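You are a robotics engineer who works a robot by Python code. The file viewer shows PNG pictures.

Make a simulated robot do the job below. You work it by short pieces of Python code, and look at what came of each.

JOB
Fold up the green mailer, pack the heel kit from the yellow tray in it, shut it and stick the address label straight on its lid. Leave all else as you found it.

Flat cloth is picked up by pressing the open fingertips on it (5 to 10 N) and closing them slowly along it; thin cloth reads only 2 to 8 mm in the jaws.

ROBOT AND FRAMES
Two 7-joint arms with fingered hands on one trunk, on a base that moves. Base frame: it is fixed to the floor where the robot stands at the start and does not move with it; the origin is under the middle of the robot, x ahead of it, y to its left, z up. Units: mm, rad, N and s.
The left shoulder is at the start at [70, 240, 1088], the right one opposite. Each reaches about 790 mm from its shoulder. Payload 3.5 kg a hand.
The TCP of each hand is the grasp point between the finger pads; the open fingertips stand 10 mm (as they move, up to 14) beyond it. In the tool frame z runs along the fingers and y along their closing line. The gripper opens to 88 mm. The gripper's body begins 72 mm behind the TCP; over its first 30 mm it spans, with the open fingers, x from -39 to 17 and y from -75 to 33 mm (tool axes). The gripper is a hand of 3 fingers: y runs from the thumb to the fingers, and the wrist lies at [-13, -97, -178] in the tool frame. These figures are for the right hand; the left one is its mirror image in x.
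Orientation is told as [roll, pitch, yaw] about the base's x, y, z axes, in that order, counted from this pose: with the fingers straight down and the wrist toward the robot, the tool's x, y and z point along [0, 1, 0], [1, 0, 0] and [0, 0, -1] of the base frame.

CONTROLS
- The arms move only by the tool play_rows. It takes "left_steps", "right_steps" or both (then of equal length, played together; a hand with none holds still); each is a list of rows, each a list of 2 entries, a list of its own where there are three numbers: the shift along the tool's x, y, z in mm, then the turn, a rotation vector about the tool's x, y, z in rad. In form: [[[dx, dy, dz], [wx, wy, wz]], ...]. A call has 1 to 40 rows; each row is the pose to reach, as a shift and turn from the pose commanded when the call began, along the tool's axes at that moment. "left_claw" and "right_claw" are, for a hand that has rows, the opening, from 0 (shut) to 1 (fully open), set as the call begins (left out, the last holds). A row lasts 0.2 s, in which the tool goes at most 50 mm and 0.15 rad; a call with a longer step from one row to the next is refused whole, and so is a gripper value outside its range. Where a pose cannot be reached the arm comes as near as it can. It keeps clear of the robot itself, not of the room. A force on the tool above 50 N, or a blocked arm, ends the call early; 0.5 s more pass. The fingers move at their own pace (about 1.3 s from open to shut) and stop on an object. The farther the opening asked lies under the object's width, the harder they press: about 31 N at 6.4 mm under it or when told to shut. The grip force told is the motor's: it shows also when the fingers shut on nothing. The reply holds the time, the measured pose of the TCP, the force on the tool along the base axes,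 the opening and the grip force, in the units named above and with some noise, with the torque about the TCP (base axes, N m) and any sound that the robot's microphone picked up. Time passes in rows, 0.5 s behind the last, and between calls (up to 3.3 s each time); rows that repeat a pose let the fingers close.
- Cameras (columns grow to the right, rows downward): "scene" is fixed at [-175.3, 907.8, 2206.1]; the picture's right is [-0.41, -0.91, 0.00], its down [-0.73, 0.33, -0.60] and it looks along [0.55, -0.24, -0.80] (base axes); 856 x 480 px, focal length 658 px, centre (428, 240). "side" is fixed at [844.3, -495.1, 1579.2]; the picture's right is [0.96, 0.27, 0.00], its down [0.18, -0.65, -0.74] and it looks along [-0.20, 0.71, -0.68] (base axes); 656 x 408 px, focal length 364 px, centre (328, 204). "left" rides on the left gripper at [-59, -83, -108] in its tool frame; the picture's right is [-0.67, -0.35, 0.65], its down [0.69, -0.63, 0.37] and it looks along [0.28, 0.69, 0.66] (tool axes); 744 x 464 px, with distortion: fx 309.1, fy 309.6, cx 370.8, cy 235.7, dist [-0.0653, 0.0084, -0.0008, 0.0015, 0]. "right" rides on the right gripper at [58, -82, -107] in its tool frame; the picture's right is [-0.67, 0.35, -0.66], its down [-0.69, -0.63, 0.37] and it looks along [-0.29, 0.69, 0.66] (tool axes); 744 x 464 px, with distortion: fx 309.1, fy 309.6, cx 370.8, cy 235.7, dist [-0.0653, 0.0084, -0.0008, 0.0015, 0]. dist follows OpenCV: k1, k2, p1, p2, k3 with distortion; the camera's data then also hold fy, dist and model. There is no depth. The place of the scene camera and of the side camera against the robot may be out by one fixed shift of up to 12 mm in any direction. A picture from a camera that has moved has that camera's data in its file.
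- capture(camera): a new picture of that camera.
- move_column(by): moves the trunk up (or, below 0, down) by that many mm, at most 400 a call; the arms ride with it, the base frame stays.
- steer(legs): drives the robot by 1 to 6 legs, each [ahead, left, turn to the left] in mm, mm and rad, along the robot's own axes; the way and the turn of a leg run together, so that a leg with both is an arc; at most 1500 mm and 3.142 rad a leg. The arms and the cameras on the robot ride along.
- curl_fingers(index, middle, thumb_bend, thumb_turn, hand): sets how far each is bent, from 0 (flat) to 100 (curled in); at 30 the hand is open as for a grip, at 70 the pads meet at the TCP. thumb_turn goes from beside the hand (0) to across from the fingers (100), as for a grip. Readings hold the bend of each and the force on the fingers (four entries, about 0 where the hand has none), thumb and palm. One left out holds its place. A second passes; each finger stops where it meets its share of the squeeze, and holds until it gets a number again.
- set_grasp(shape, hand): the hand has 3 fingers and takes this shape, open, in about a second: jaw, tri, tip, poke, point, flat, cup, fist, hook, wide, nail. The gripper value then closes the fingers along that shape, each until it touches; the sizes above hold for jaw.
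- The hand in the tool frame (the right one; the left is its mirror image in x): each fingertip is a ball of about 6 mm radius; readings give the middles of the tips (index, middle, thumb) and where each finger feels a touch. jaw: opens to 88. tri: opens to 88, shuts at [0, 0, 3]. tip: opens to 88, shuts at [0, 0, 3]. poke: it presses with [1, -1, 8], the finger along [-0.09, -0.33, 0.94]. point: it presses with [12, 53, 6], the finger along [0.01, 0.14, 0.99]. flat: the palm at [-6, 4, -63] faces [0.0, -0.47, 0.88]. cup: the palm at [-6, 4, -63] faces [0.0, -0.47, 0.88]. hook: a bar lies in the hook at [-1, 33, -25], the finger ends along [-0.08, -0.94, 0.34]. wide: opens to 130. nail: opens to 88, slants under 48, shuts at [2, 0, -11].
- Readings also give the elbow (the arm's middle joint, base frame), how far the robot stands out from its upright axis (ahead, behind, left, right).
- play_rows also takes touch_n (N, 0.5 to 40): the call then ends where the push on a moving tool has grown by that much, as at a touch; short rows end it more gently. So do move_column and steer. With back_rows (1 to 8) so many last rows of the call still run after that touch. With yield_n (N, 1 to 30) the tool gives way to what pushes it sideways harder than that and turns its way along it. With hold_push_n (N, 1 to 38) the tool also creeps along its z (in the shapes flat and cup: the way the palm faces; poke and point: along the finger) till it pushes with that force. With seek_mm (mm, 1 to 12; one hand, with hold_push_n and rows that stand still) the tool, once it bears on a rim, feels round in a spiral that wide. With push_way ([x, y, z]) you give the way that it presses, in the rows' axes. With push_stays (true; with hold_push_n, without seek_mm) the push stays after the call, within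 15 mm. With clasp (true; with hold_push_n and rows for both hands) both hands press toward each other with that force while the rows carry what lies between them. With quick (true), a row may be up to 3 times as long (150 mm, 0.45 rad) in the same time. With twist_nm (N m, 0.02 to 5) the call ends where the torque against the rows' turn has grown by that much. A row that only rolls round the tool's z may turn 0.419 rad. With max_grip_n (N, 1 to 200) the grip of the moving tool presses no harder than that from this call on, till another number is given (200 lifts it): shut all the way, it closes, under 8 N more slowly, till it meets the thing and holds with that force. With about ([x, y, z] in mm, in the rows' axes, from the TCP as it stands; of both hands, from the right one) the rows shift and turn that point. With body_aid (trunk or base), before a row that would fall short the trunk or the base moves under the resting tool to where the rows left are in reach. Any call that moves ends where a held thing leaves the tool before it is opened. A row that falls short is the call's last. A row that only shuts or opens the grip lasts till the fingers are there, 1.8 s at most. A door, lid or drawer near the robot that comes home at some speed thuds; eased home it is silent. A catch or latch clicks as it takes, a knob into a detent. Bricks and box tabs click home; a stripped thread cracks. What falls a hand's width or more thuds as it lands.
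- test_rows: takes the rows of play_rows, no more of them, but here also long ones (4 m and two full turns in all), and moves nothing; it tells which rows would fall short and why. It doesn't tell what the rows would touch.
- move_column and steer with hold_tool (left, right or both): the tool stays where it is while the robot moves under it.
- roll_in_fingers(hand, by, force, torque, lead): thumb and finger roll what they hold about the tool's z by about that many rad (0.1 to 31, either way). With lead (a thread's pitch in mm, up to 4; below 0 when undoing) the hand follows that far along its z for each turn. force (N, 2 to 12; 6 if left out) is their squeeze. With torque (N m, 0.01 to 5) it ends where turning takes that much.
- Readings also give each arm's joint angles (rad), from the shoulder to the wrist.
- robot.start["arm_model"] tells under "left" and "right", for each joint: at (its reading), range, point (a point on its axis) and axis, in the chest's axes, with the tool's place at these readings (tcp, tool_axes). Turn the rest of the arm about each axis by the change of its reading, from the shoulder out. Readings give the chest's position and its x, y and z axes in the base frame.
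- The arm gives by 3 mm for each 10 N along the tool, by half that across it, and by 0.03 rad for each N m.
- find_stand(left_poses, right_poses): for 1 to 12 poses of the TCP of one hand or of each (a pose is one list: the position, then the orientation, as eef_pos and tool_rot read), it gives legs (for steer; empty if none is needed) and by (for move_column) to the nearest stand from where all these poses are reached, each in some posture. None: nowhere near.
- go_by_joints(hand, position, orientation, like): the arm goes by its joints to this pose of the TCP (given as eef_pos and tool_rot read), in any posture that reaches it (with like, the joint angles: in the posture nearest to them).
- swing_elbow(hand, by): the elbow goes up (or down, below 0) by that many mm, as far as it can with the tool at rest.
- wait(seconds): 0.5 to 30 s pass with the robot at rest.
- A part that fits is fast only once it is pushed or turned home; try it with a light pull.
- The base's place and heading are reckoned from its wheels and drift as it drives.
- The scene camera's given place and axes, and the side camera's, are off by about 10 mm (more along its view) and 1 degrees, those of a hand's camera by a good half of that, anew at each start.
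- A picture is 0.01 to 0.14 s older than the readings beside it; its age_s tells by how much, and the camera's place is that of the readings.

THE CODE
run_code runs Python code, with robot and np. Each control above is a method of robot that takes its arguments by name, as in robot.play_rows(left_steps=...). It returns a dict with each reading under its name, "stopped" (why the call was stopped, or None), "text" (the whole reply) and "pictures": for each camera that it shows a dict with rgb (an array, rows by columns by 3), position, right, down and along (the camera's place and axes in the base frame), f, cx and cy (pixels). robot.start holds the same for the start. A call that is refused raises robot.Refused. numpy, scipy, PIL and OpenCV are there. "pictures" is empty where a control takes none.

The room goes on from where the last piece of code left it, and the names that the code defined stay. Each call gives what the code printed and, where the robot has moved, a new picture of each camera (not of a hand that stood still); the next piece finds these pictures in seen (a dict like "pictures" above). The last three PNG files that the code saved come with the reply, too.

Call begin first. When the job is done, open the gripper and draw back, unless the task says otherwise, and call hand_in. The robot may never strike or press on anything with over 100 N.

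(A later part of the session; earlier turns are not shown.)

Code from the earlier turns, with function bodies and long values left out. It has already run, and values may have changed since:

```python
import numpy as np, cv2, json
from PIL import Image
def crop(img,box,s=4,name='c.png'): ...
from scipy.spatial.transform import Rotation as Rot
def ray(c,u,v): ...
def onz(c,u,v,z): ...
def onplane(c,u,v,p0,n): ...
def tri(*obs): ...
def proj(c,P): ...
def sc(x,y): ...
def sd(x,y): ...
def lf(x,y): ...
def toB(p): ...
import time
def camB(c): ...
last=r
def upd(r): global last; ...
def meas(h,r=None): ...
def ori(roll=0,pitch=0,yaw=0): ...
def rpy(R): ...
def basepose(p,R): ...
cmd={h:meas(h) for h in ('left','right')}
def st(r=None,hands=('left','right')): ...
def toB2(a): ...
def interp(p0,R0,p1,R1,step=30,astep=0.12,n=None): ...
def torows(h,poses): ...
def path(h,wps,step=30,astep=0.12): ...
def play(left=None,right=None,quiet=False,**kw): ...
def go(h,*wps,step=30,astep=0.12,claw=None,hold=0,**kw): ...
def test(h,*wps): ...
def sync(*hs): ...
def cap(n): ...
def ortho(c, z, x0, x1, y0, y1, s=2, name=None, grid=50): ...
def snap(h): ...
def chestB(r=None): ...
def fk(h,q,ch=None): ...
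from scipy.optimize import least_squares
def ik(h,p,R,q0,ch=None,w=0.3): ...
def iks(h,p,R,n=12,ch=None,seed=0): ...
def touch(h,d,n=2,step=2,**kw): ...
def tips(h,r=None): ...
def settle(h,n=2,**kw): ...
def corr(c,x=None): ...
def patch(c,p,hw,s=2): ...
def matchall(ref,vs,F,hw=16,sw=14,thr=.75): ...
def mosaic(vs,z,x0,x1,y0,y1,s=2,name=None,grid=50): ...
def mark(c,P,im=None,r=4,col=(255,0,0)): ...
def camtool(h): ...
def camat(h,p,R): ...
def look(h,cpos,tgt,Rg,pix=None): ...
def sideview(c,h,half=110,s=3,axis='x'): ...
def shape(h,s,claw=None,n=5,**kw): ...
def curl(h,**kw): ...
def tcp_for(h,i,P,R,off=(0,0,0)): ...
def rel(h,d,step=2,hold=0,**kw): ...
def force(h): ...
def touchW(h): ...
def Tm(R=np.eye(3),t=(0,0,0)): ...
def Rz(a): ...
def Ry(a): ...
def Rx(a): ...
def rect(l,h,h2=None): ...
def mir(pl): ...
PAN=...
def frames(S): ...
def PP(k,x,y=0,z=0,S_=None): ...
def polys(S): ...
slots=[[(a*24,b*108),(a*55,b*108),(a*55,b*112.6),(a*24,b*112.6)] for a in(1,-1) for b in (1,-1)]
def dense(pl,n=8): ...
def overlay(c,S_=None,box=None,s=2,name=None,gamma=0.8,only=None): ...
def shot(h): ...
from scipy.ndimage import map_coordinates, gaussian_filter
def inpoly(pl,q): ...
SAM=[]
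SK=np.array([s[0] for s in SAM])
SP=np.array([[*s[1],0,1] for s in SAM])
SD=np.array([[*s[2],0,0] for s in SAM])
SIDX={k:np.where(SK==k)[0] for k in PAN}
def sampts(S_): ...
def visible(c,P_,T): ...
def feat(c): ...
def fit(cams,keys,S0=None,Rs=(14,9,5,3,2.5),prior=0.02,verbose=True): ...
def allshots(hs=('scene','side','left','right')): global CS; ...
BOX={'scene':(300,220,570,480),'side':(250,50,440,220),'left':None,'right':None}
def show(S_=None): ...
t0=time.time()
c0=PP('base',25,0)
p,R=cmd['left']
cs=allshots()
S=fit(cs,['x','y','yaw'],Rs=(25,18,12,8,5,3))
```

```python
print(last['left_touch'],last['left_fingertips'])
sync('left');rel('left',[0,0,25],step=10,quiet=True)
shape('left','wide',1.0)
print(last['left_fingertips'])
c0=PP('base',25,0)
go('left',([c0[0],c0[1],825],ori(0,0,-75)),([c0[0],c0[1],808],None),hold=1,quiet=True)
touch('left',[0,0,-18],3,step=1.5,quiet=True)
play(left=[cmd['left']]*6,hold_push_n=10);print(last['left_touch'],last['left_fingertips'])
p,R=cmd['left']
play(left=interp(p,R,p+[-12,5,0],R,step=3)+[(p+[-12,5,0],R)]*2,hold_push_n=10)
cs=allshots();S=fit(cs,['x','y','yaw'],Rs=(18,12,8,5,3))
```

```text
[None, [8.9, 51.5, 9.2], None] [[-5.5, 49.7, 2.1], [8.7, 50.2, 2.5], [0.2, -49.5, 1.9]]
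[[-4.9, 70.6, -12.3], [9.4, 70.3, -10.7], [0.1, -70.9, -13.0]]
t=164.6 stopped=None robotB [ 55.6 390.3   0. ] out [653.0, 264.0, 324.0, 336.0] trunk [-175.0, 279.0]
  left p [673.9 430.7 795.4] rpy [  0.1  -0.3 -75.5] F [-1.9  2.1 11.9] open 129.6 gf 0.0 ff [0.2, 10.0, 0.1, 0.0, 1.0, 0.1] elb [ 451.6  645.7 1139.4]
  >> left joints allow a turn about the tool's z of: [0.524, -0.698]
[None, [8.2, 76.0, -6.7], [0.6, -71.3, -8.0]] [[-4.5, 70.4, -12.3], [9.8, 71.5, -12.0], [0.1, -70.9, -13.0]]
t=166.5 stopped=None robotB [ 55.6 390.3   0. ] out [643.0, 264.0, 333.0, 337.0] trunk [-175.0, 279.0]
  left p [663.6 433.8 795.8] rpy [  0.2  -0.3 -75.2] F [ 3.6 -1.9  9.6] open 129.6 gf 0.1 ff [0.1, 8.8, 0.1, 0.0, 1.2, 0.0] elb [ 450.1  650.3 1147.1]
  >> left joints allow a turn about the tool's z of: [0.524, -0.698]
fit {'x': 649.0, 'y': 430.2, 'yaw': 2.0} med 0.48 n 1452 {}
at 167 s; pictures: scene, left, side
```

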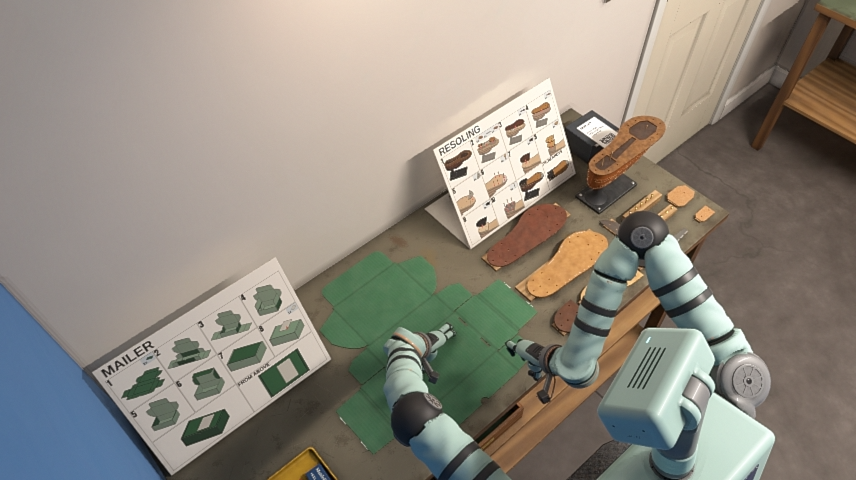

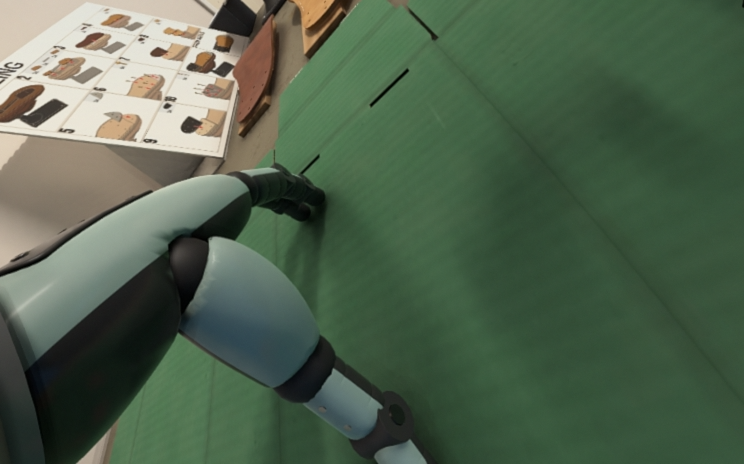

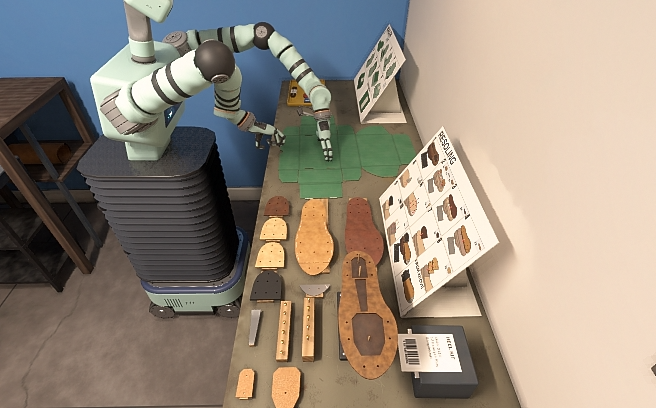

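```python
def pressdown(h,n=15,rows=8):
    return play(**{h:[cmd[h]]*rows},hold_push_n=n,push_stays=True)
p,R=cmd['left'];play(left=[(p,R@Rx(-0.7))]*2,quiet=True)
pressdown('left',20);print(last['left_touch'])
Rn=ori(0,-10,2)
settle('right',2);e=PP('F',72.5,35);print(e,last['right_fingertips'])
go('right',(tcp_for('right',2,[e[0]-12,e[1],850],Rn),Rn),(tcp_for('right',2,[e[0]-12,e[1],816],Rn),Rn),hold=1,quiet=True)
touch('right',[0,0,-16],2,step=1.5)
for i in range(8):
    rel('right',[6 if i==0 else 2,0,0],step=1,hold=3,quiet=True)
    print(tips('right')[2],force('right'),last['right_finger forces'],touchW('right'),force('left'))
    if abs(force('right')[0])>7.5: break
c=shot('right');crop(c['rgb'],(250,200,490,440),5,'a.png')
```

```text
t=169.1 stopped=None robotB [ 55.6 390.3   0. ] out [641.0, 264.0, 337.0, 337.0] trunk [-175.0, 279.0]
  left p [662.1 432.9 796. ] rpy [  0.   -1.3 -75.4] F [-0.4  1.2 20.7] open 129.4 gf 0.1 ff [0.0, 14.7, 0.0, 0.0, 6.2, 0.0] elb [ 449.9  654.3 1141.2]
  >> left joints allow a turn about the tool's z of: [0.524, -2.793]
[None, [9.3, 74.4, -5.1], [-0.1, -71.0, -8.9]]
[503.6 390.  802.3] [[-0.1, 27.9, -10.5], [-6.8, -3.1, -40.1], [0.4, -29.6, -11.7]]
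t=174.3 stopped=stopped in row 8 (right hand): the force on the tool changed by as much as was asked; the commanded pose now lies on the row's line, as far along as the tool got robotB [ 55.6 390.3   0. ] out [641.0, 264.0, 337.0, 299.0] trunk [-174.0, 280.0]
  right p [525.9 392.6 800.6] rpy [  0.2 -10.1   1.9] F [0.4 0.1 1.9] open 43.9 gf 0.0 ff [0.0, 0.0, 0.0, 0.0, 1.1, 0.0] elb [ 442.   201.7 1184.9]
  >> right joints allow a turn about the tool's z of: [5.061, -0.175]
  >> stopped in row 8 (right hand): the force on the tool changed by as much as was asked; the commanded pose now lies on the row's line, as far along as the tool got
[498.  391.8 805.1] [-7.7 -1.1  1.6] [0.0, 0.0, 0.1, 0.0, 8.8, 0.0] [None, None, [502.9, 389.9, 800.3]] [ 1.7 -1.1 18.4]
at 177 s; pictures: scene, right, side, a.png
```

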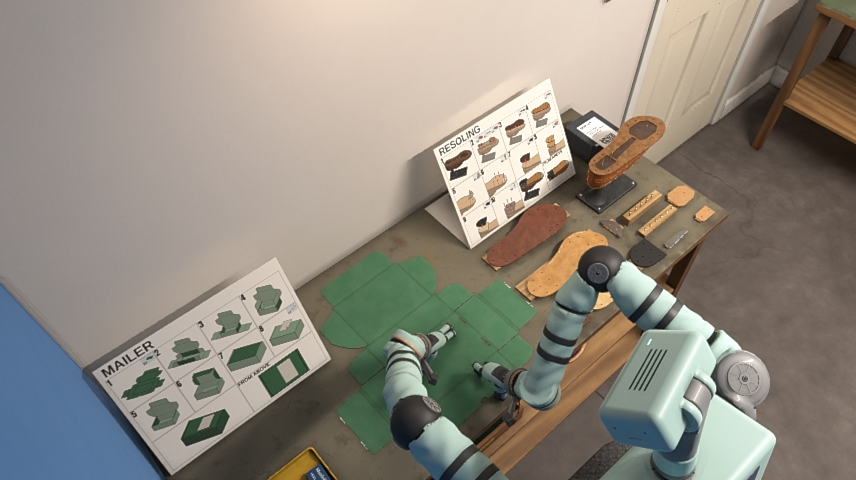

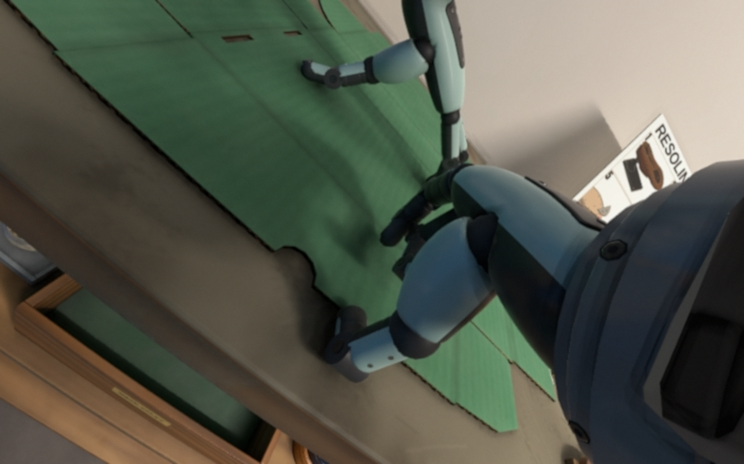

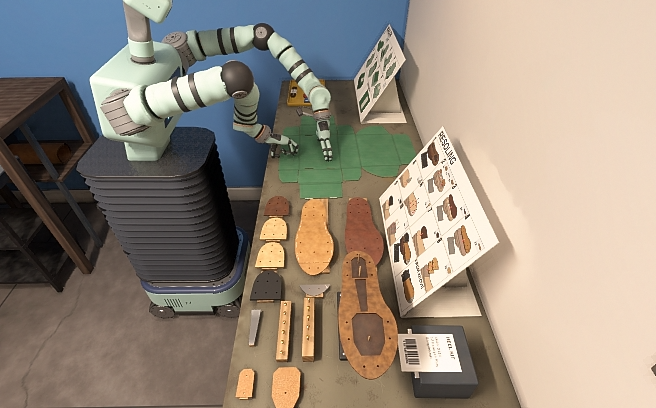

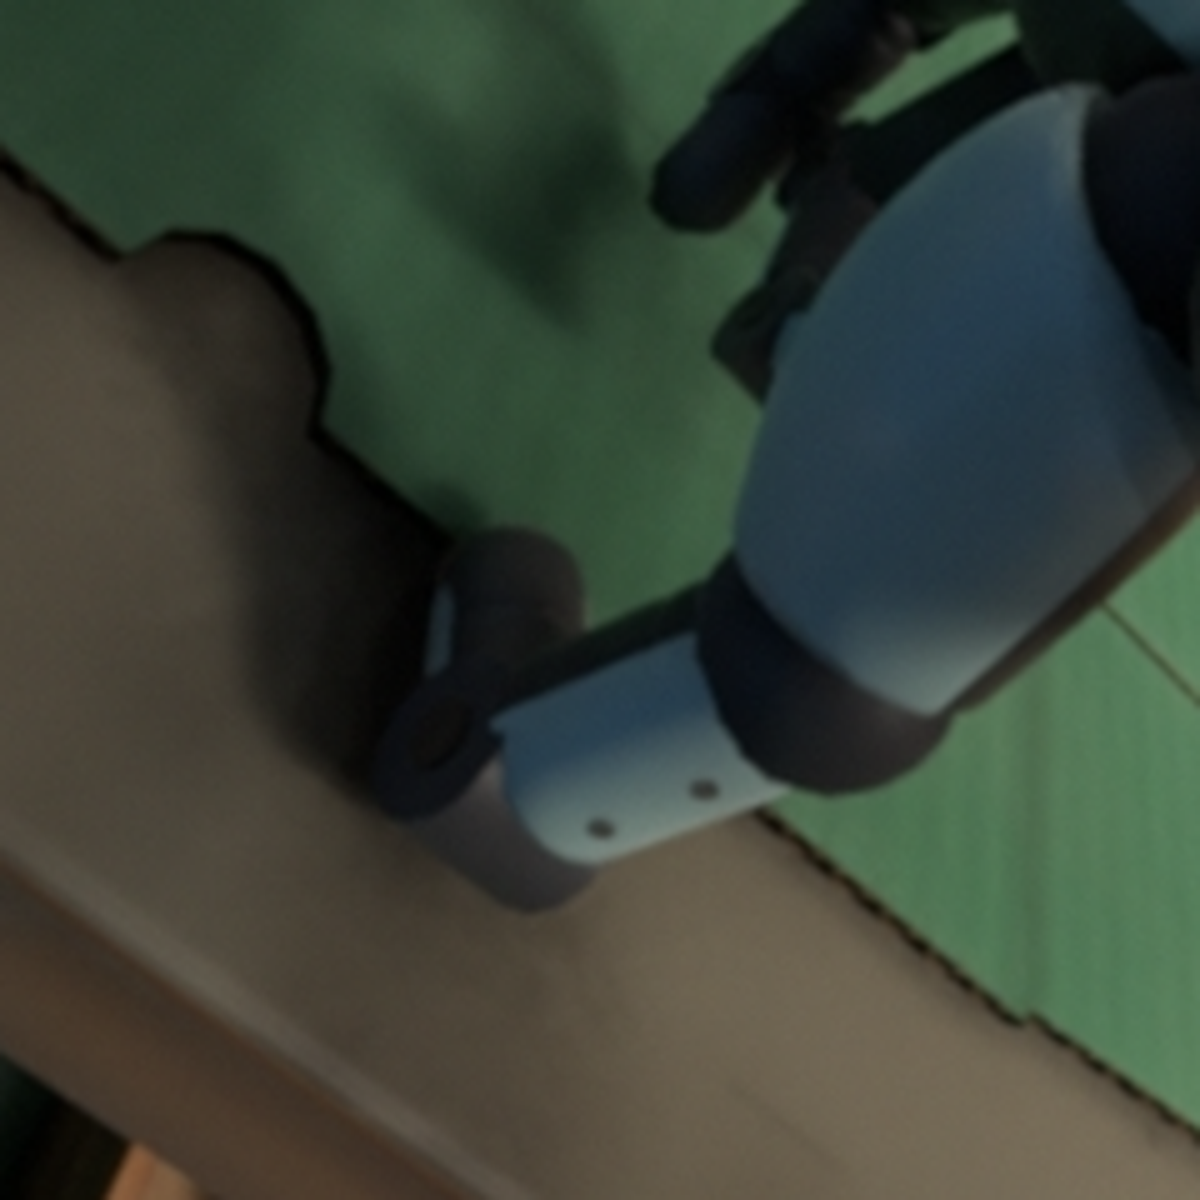

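```python
p0,R0_=cmd['right'];ims=[]
ux=Rz(S['yaw'])@np.array([1.,0,0]);uz=np.array([0,0,1.])
def arcp(a,L=72.5): a=np.radians(a);return p0+ux*L*(1-np.cos(a))+uz*L*np.sin(a)
prev=0
for a in (3,7,13,20):
    play(right=[(arcp(t),R0_) for t in np.linspace(prev,a,5)[1:]]+[(arcp(a),R0_)]*2,quiet=True);prev=a
    print(a,tips('right')[2],force('right'),last['right_finger forces'],touchW('right'),force('left'))
    c=shot('right');ims.append(c['rgb'][170:440,180:490])
    if last['right_finger forces'][4]<.4: break
crop(np.hstack(ims),(0,0,310*len(ims),270),1,'a.png')
cs=allshots();S=fit(cs,['x','y','yaw','F'],dict(S,F=a),Rs=(12,8,5,3))
```

```text
3 [498.  390.4 810.2] [-8.5 -1.1 -0.2] [0.1, 0.1, 0.0, 0.0, 8.1, 0.0] [None, None, [503.4, 387.8, 805.0]] [ 0.7 -0.1 20.3]
7 [499.2 390.9 816. ] [-7.5 -1.2 -1.1] [0.1, 0.0, 0.1, 0.0, 8.4, 0.0] [None, None, [503.2, 389.5, 808.9]] [ 1.4 -1.  19.2]
13 [498.7 391.6 823.7] [-7.7  0.1 -1.5] [0.0, 0.0, 0.0, 0.0, 7.8, 0.1] [None, None, [504.2, 388.7, 815.2]] [ 1.5 -0.4 19.9]
20 [505.8 390.9 830.8] [-0.2 -0.  -0.4] [0.0, 0.1, 0.0, 0.0, 0.0, 0.0] [None, None, None] [ 2.   0.3 19.9]
fit {'x': 648.8, 'y': 428.8, 'yaw': 2.0, 'F': 25.8} med 0.57 n 1409 {'F': 67}
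at 182 s; pictures: scene, right, side, a.png
```

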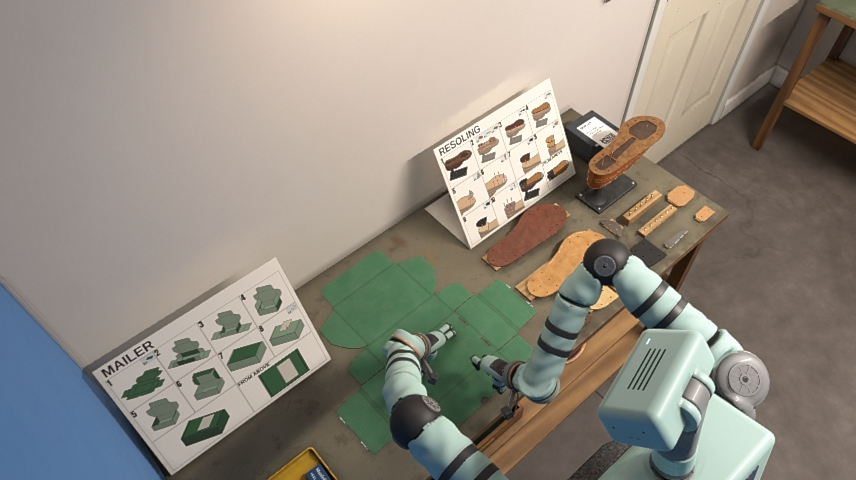

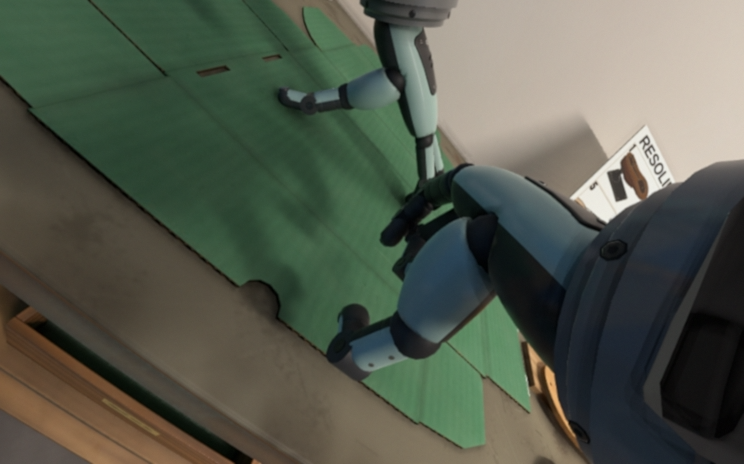

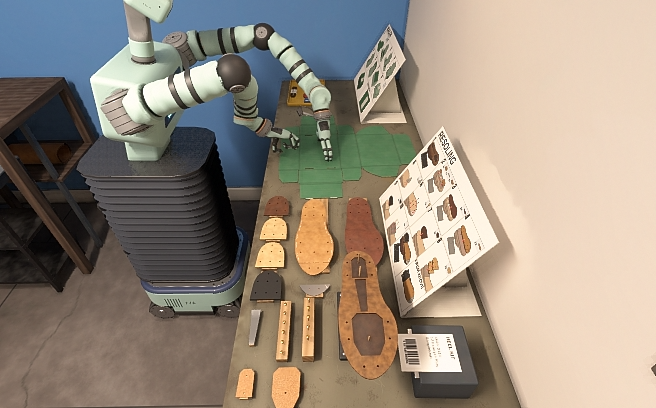

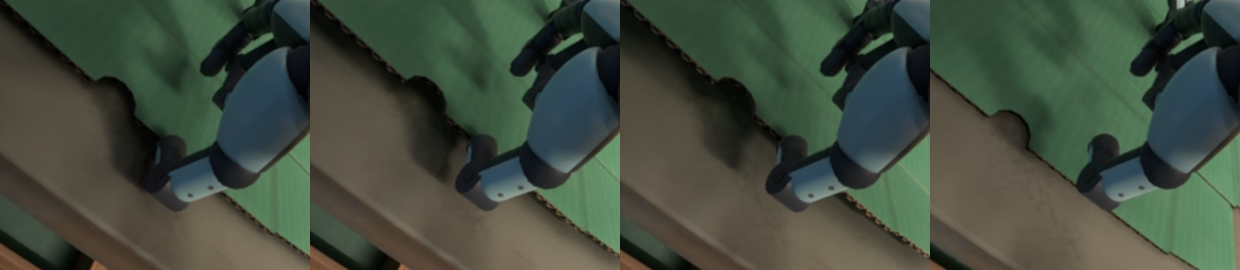

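```python
S['F']=0;S=fit(cs,['x','y','yaw','F'],S,Rs=(6,4,3))
def hinge(k,S_=None):
    T=frames(S_ or S)[k];return T[:3,3].copy(),-T[:3,1].copy()   # point, axis (positive turn folds further)
def rotabout(p,R,o,ax,deg,tool=1.0):
    Q=Rot.from_rotvec(ax*np.radians(deg)).as_matrix();return o+Q@(p-o),Q@R
pressdown('left',30,5)
e=PP('F',72.5,35)
go('right',(tcp_for('right',2,[e[0]-12,e[1],832],Rn),Rn),(tcp_for('right',2,[e[0]-12,e[1],813],Rn),Rn),hold=1,quiet=True)
touch('right',[0,0,-14],2,step=1.5,quiet=True)
for i in range(9):
    rel('right',[7 if i==0 else 1.5,0,0],step=1.5,hold=2,quiet=True)
    print(tips('right')[2],force('right'),last['right_finger forces'],touchW('right'),force('left'))
    if abs(force('right')[0])>12.5: break
p0,R0_=cmd['right'];o,ax=hinge('F');o[2]=801.7;prev=0
for a in (15,30,45):
    ps=[rotabout(p0,R0_,o,ax,t) for t in np.linspace(prev,a,7)[1:]];prev=a
    play(right=ps,quiet=True)
    print(a,tips('right')[2],force('right'),last['right_finger forces'],touchW('right'),force('left'))
    if last['right_finger forces'][4]<.4: break
```

```text
fit {'x': 649.1, 'y': 428.9, 'yaw': 2.0, 'F': 0.6} med 0.54 n 1478 {'F': 103}
t=183.5 stopped=None robotB [ 55.5 390.3   0. ] out [642.0, 264.0, 337.0, 297.0] trunk [-174.0, 280.0]
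  left p [664.1 433.6 796.2] rpy [  0.1  -1.4 -75.4] F [ 1.1  2.5 29.5] open 130.0 gf 0.0 ff [0.1, 19.4, 0.0, 0.1, 10.1, 0.0] elb [ 452.5  654.8 1141.5]
  >> left joints allow a turn about the tool's z of: [0.524, -2.793]
[497.4 388.3 807. ] [-0.4 -0.2  0.9] [0.1, 0.1, 0.1, 0.0, 0.6, 0.1] [None, None, [495.2, 386.0, 800.5]] [-0.5  1.6 28. ]
[497.3 388.9 806.2] [-0.4  0.5  1. ] [0.0, 0.0, 0.0, 0.1, 1.5, 0.0] [None, None, [500.1, 386.5, 801.5]] [-1.   2.9 29.1]
[498.8 389.7 807.5] [-3.9 -0.   1.7] [0.0, 0.0, 0.1, 0.0, 4.3, 0.0] [None, None, [503.3, 388.6, 803.1]] [-0.6  2.6 29.9]
[496.9 389.1 806.1] [-6.8  0.9  4. ] [0.0, 0.0, 0.1, 0.1, 7.8, 0.0] [None, None, [501.9, 387.9, 801.9]] [ 0.4  1.4 29.9]
[498.3 389.5 805.9] [-11.7  -0.1   5. ] [0.2, 0.0, 0.0, 0.0, 13.0, 0.0] [None, None, [503.3, 387.7, 801.5]] [ 1.1  1.1 30.1]
[497.9 388.4 806.3] [-14.   -1.1   5.1] [0.1, 0.1, 0.0, 0.0, 14.9, 0.0] [None, None, [503.4, 387.8, 800.9]] [ 2.9  2.2 28.4]
15 [504.2 387.6 823. ] [-15.7  -1.9   0.7] [0.1, 0.1, 0.1, 0.0, 14.3, 0.0] [None, None, [508.3, 384.7, 814.7]] [ 3.5  1.7 29.1]
30 [513.2 389.1 840.7] [-14.6  -1.1   2.6] [0.0, 0.0, 0.0, 0.1, 13.6, 0.1] [None, None, [513.5, 386.4, 832.6]] [ 3.8  2.1 29.2]
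45 [530.6 389.3 854.8] [-1.3 -0.1  0. ] [0.0, 0.1, 0.0, 0.0, 0.0, 0.0] [None, None, None] [ 4.3  1.9 29.6]
at 198 s; pictures: scene, right, side
```

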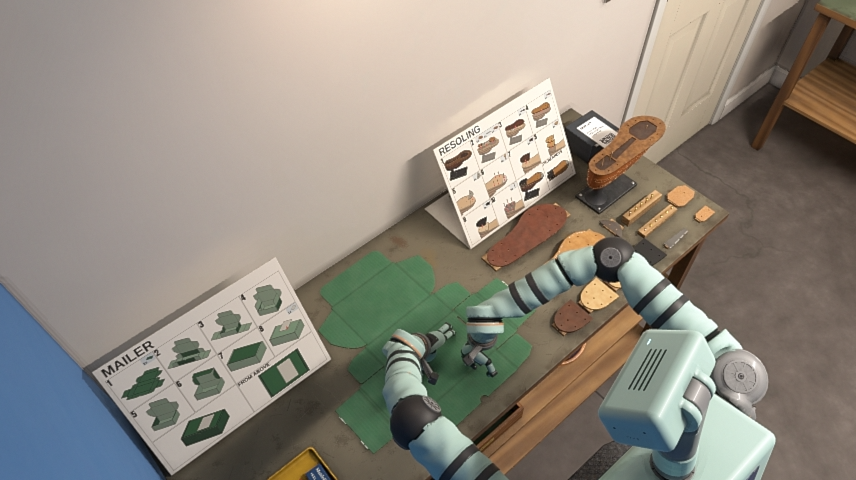

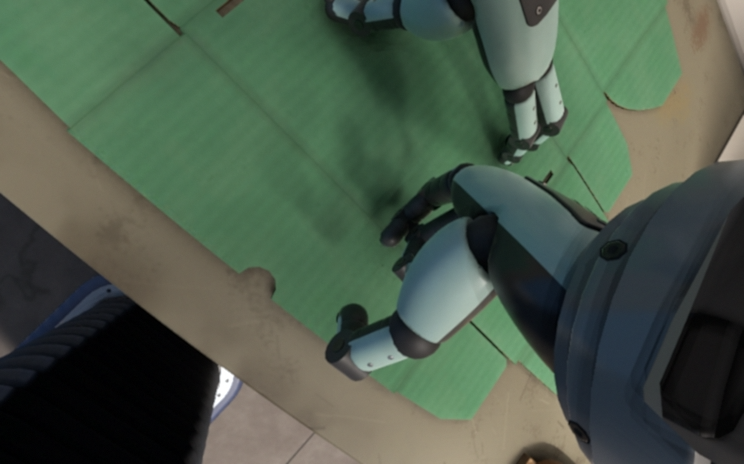

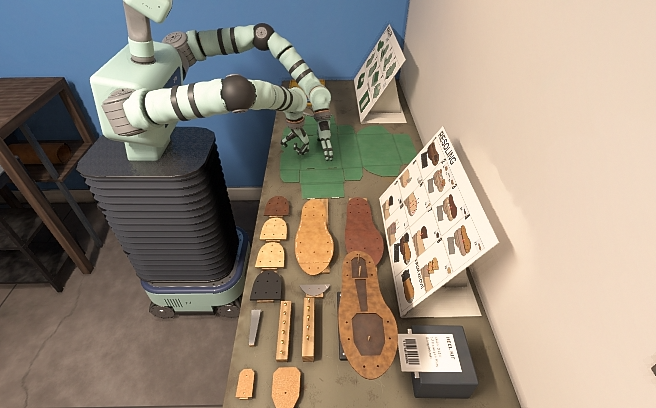

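```python
cs=allshots()
for f0 in (0,10,20): S1=fit(cs,['x','y','yaw','F'],dict(S,F=f0),Rs=(10,7,5,3))
S=S1;show()
```

```text
fit {'x': 652.4, 'y': 428.3, 'yaw': 2.7, 'F': 2.5} med 0.55 n 1294 {'F': 120}
fit {'x': 652.4, 'y': 428.4, 'yaw': 2.7, 'F': 2.6} med 0.54 n 1298 {'F': 120}
fit {'x': 652.4, 'y': 428.4, 'yaw': 2.7, 'F': 2.6} med 0.54 n 1299 {'F': 120}
at 198 s; pictures: a.png, b.png, c.png
```

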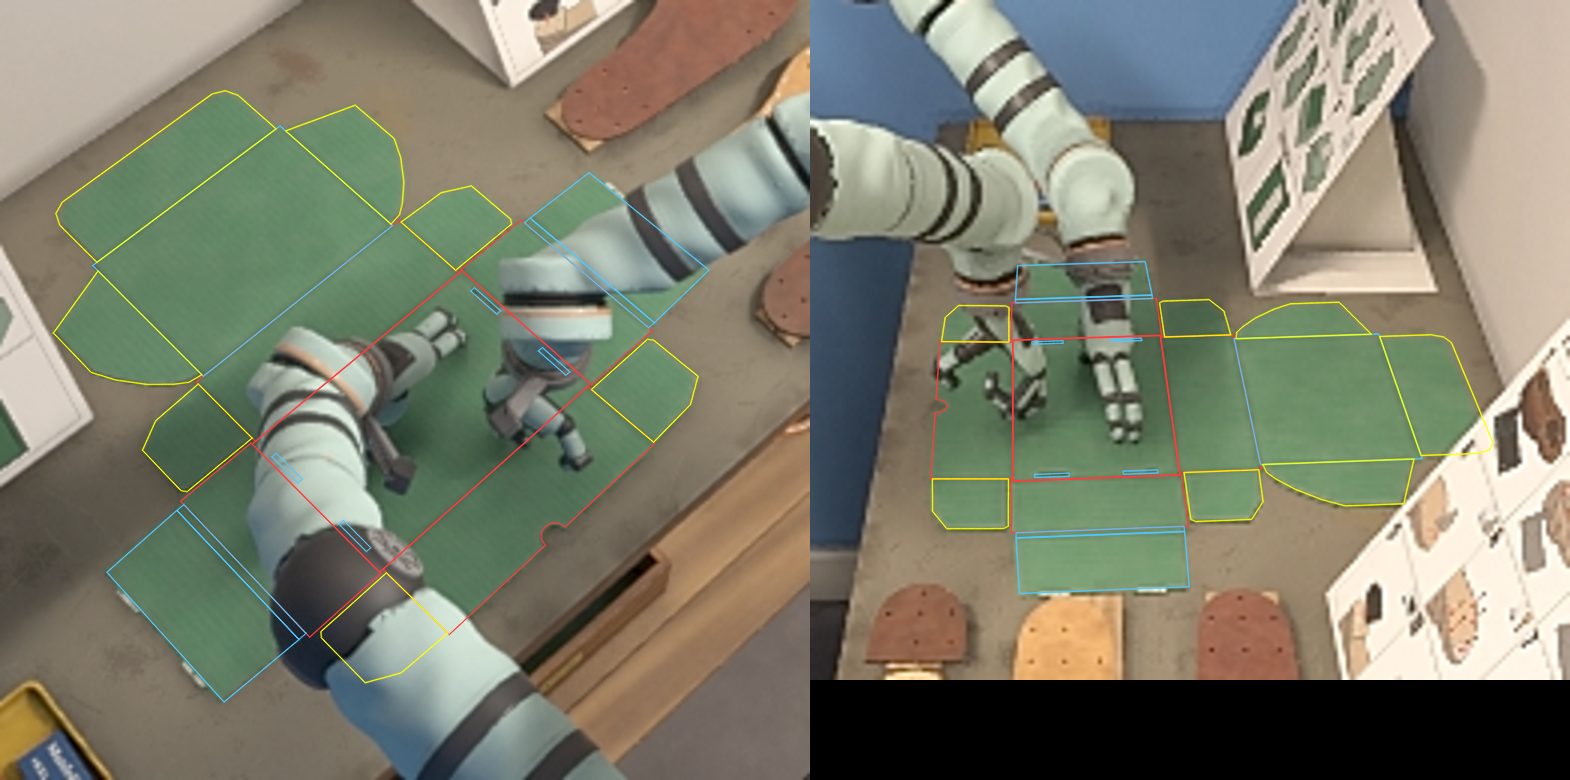

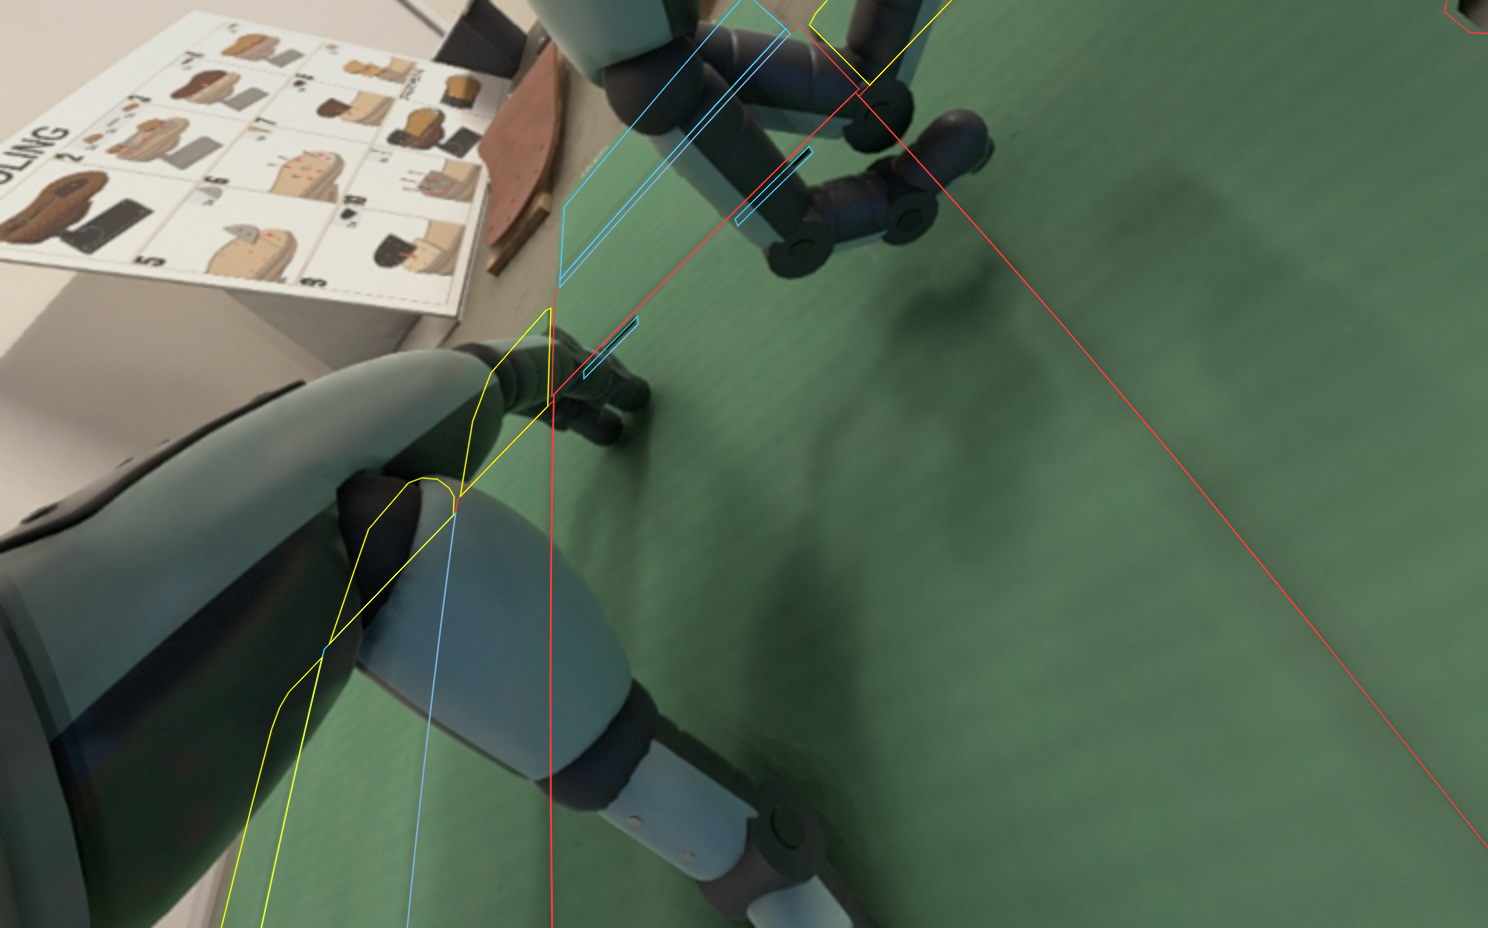

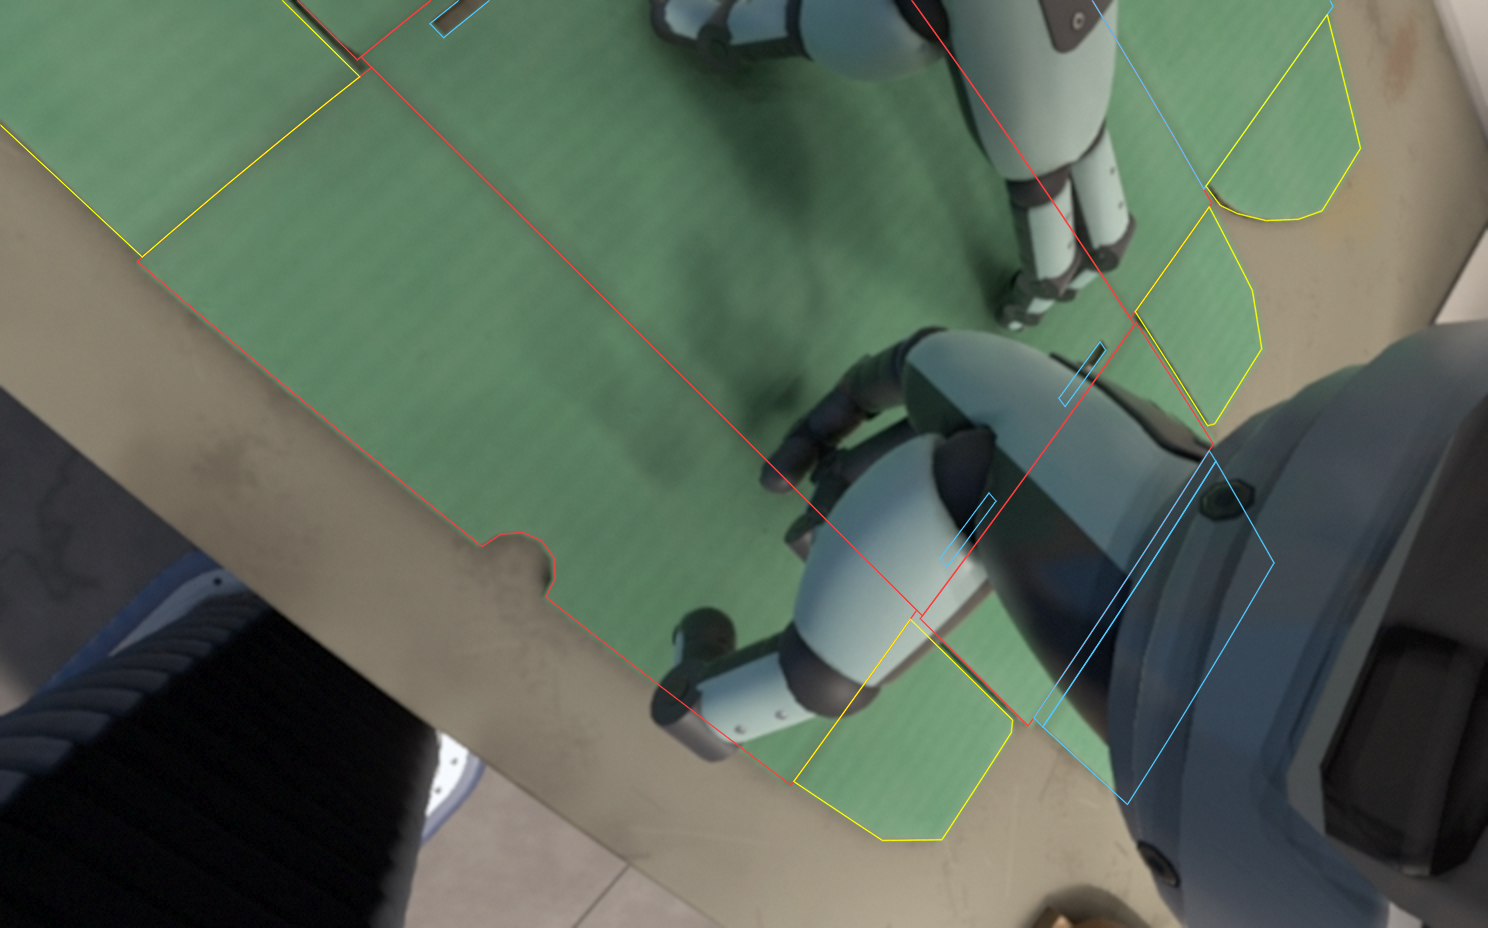

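```python
go('right',([520,330,900],ori(0,0,0)),quiet=True)
sync('left');rel('left',[0,0,50],step=15,quiet=True)
shape('left','poke');shape('right','poke')
eL=PP('Li',25,-70.5);eR=PP('Ri',25,70.5);print(eL,eR)
play(left=path('left',[([eL[0]+16,eL[1],860],ori(0,0,-10)),([eL[0]+16,eL[1],820],None)]),right=path('right',[([eR[0]+16,eR[1],860],ori(0,0,10)),([eR[0]+16,eR[1],820],None)]))
for h in('left','right'): touch(h,[0,0,-16],1.5,step=1.5);print(tips(h)[0],touchW(h))
```

```text
[712.5 652.7 802.2] [733.2 210.7 802.2]
t=209.9 stopped=None robotB [ 55.6 390.3   0. ] out [728.0, 264.0, 465.0, 401.0] trunk [-174.0, 280.0]
  left p [729.  648.5 819.6] rpy [ -0.1  -0.1 -10. ] F [-0.4  0.4 -0.1] open 0.2 gf 0.0 ff [0.1, 0.1, 0.0, 0.0, 0.0, 0.0] elb [367.8 780.5 950.4]
  right p [748.5 211.4 817.3] rpy [-0.2  0.2 10. ] F [ 0.6  0.5 -0.2] open 0.2 gf 0.1 ff [0.0, 0.0, 0.0, 0.0, 0.0, 0.0] elb [ 436.3   67.2 1154.6]
  >> left joints allow a turn about the tool's z of: [1.047, 0.0]
  >> right joints allow a turn about the tool's z of: [1.396, 0.0]
t=212.3 stopped=stopped in row 9 (left hand): the force on the tool changed by as much as was asked; the commanded pose now lies on the row's line, as far along as the tool got robotB [ 55.6 390.3   0. ] out [728.0, 264.0, 463.0, 400.0] trunk [-174.0, 281.0]
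  left p [728.4 650.5 808.8] rpy [ -0.1  -0.1 -10. ] F [0.1 0.2 0.8] open 0.2 gf 0.0 ff [0.2, 0.0, 0.1, 0.1, 0.1, 0.0] elb [368.3 777.2 944.1]
  >> left joints allow a turn about the tool's z of: [1.047, 0.0]
  >> stopped in row 9 (left hand): the force on the tool changed by as much as was asked; the commanded pose now lies on the row's line, as far along as the tool got
[728.2 648.3 805.5] [None, None, None]
t=214.5 stopped=stopped in row 9 (right hand): the force on the tool changed by as much as was asked; the commanded pose now lies on the row's line, as far along as the tool got robotB [ 55.6 390.3   0. ] out [728.0, 264.0, 463.0, 399.0] trunk [-174.0, 281.0]
  right p [747.5 211.5 808.4] rpy [-0.2  0.2 10. ] F [ 0.1 -0.2  0.9] open 0.2 gf 0.1 ff [0.9, 0.0, 0.0, 0.1, 0.0, 0.0] elb [ 438.9   67.3 1150.1]
  >> right joints allow a turn about the tool's z of: [1.396, 0.0]
  >> stopped in row 9 (right hand): the force on the tool changed by as much as was asked; the commanded pose now lies on the row's line, as far along as the tool got
[747.6 213.7 805.7] [[750.0, 216.0, 799.5], None, None]
at 215 s; pictures: scene, right, left, side
```

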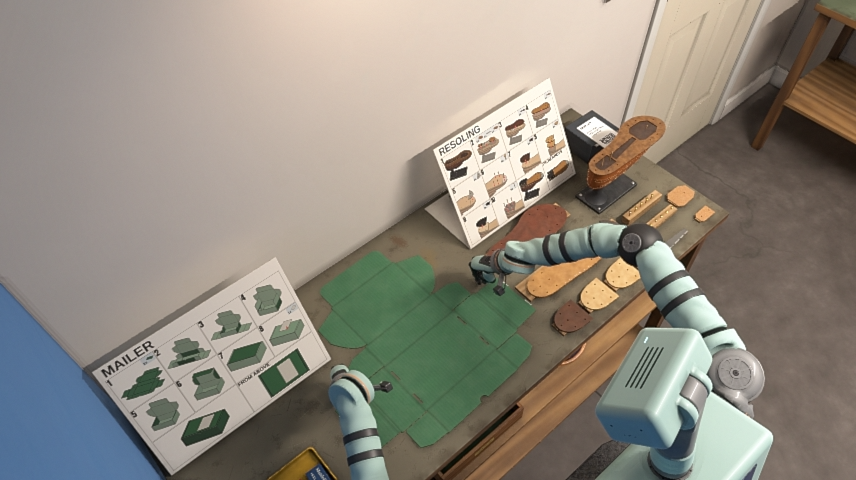

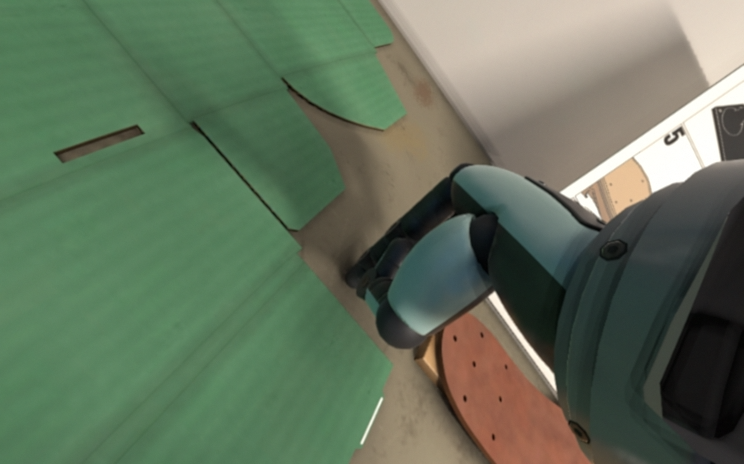

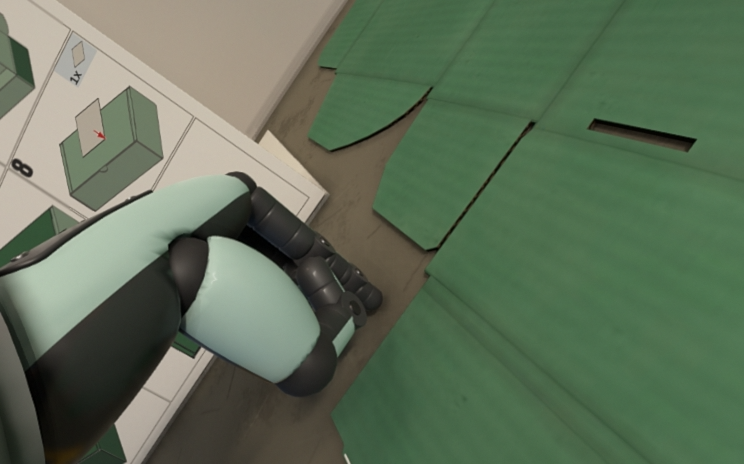

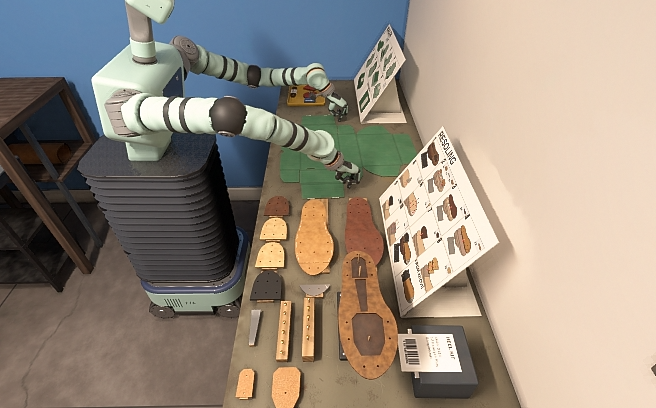

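```python
def both(dl,dr,step=4,hold=1,**kw):
    pl,Rl=cmd['left'];pr,Rr=cmd['right'];n=int(np.ceil(max(np.linalg.norm(dl),np.linalg.norm(dr))/step))
    a=interp(pl,Rl,pl+np.array(dl,float),Rl,n=n);b=interp(pr,Rr,pr+np.array(dr,float),Rr,n=n)
    return play(left=a+[a[-1]]*hold,right=b+[b[-1]]*hold,**kw)
both([-22,8,0],[-41,12,0],hold_push_n=1.5)
cs=allshots();S=fit(cs,['x','y','yaw'],dict(S,x=S['x']-20,y=S['y']+4,yaw=0.5),Rs=(15,10,7,4,3))
```

```text
t=217.2 stopped=None robotB [ 55.6 390.3   0. ] out [688.0, 264.0, 478.0, 413.0] trunk [-174.0, 281.0]
  left p [705.8 658.4 810. ] rpy [ -0.1  -0.1 -10. ] F [-0.3 -0.4 -0.8] open 0.2 gf 0.1 ff [0.2, 0.0, 0.0, 0.0, 0.0, 0.0] elb [348.  791.8 938.6]
  right p [706.3 223.8 809.5] rpy [-0.2  0.2 10. ] F [ 0.  -0.9  0.2] open 0.2 gf 0.2 ff [0.6, 0.0, 0.0, 0.0, 0.1, 0.0] elb [ 428.9   56.9 1165.9]
  >> left joints allow a turn about the tool's z of: [1.222, 0.0]
  >> right joints allow a turn about the tool's z of: [1.745, -0.175]
fit {'x': 634.0, 'y': 438.1, 'yaw': -0.1} med 0.5 n 1232 {}
at 217 s; pictures: scene, right, left, side
```

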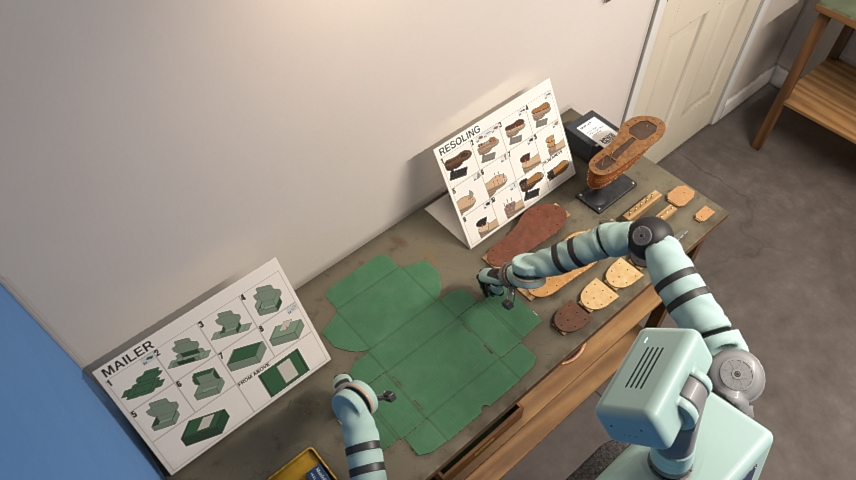

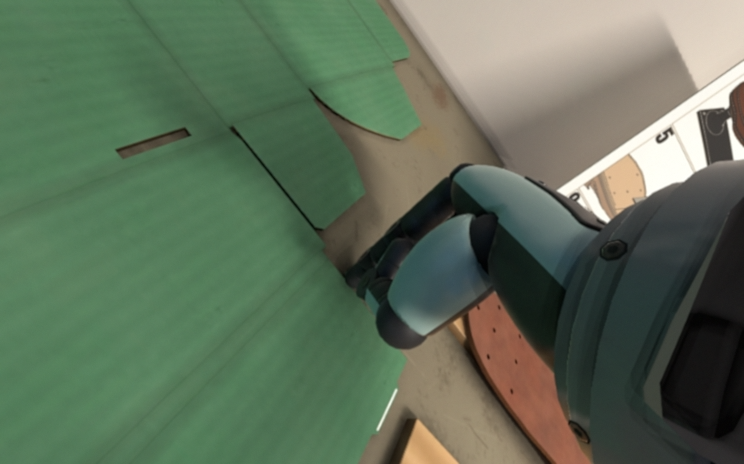

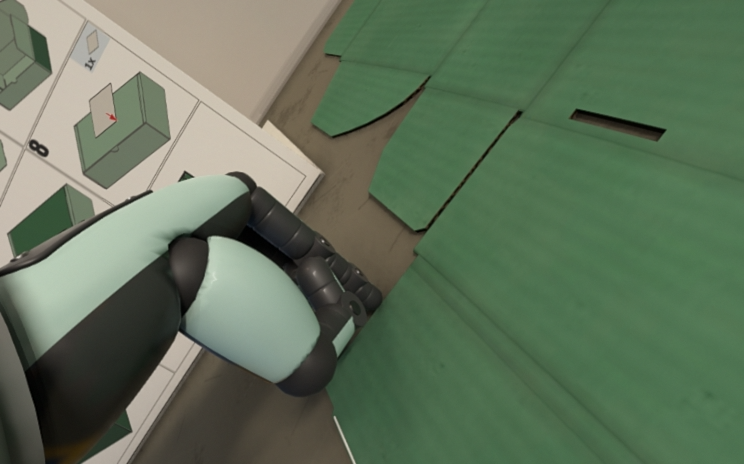

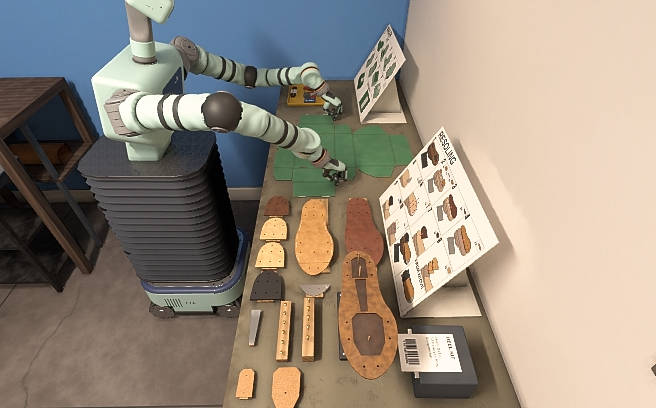

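```python
both([-60,16,0],[-60,16,0],hold_push_n=1.5)
sync();both([4,0,0],[4,0,0],quiet=True);both([0,0,80],[0,0,80],step=20,quiet=True)
cs=allshots();S=fit(cs,['x','y','yaw'],dict(S,x=S['x']-60,y=S['y']+16),Rs=(15,10,7,4,3))
```

```text
t=220.7 stopped=None robotB [ 55.6 390.3   0. ] out [631.0, 264.0, 508.0, 432.0] trunk [-174.0, 281.0]
  left p [649.  674.8 809.3] rpy [  0.   -0.1 -10.5] F [0.3 0.1 0.6] open 0.2 gf 0.0 ff [0.5, 0.0, 0.1, 0.0, 0.1, 0.0] elb [299.6 822.6 916.1]
  right p [647.3 240.4 811.5] rpy [-0.1  0.1 10. ] F [0.1 0.4 1.6] open 0.2 gf 0.1 ff [0.8, 0.1, 0.0, 0.0, 0.0, 0.1] elb [ 420.2   33.9 1179.2]
  >> left hand out of reach, approached as far as the arm can: row 16 (row 16: joint 5, 7 at its end (1 is at the shoulder); short by 2.0 mm and 0.0 rad)
  >> left joints allow a turn about the tool's z of: [2.094, 0.0]
  >> right joints allow a turn about the tool's z of: [2.618, -2.269]
fit {'x': 578.1, 'y': 449.2, 'yaw': 0.4} med 0.48 n 1301 {}
at 224 s; pictures: scene, right, left, side
```

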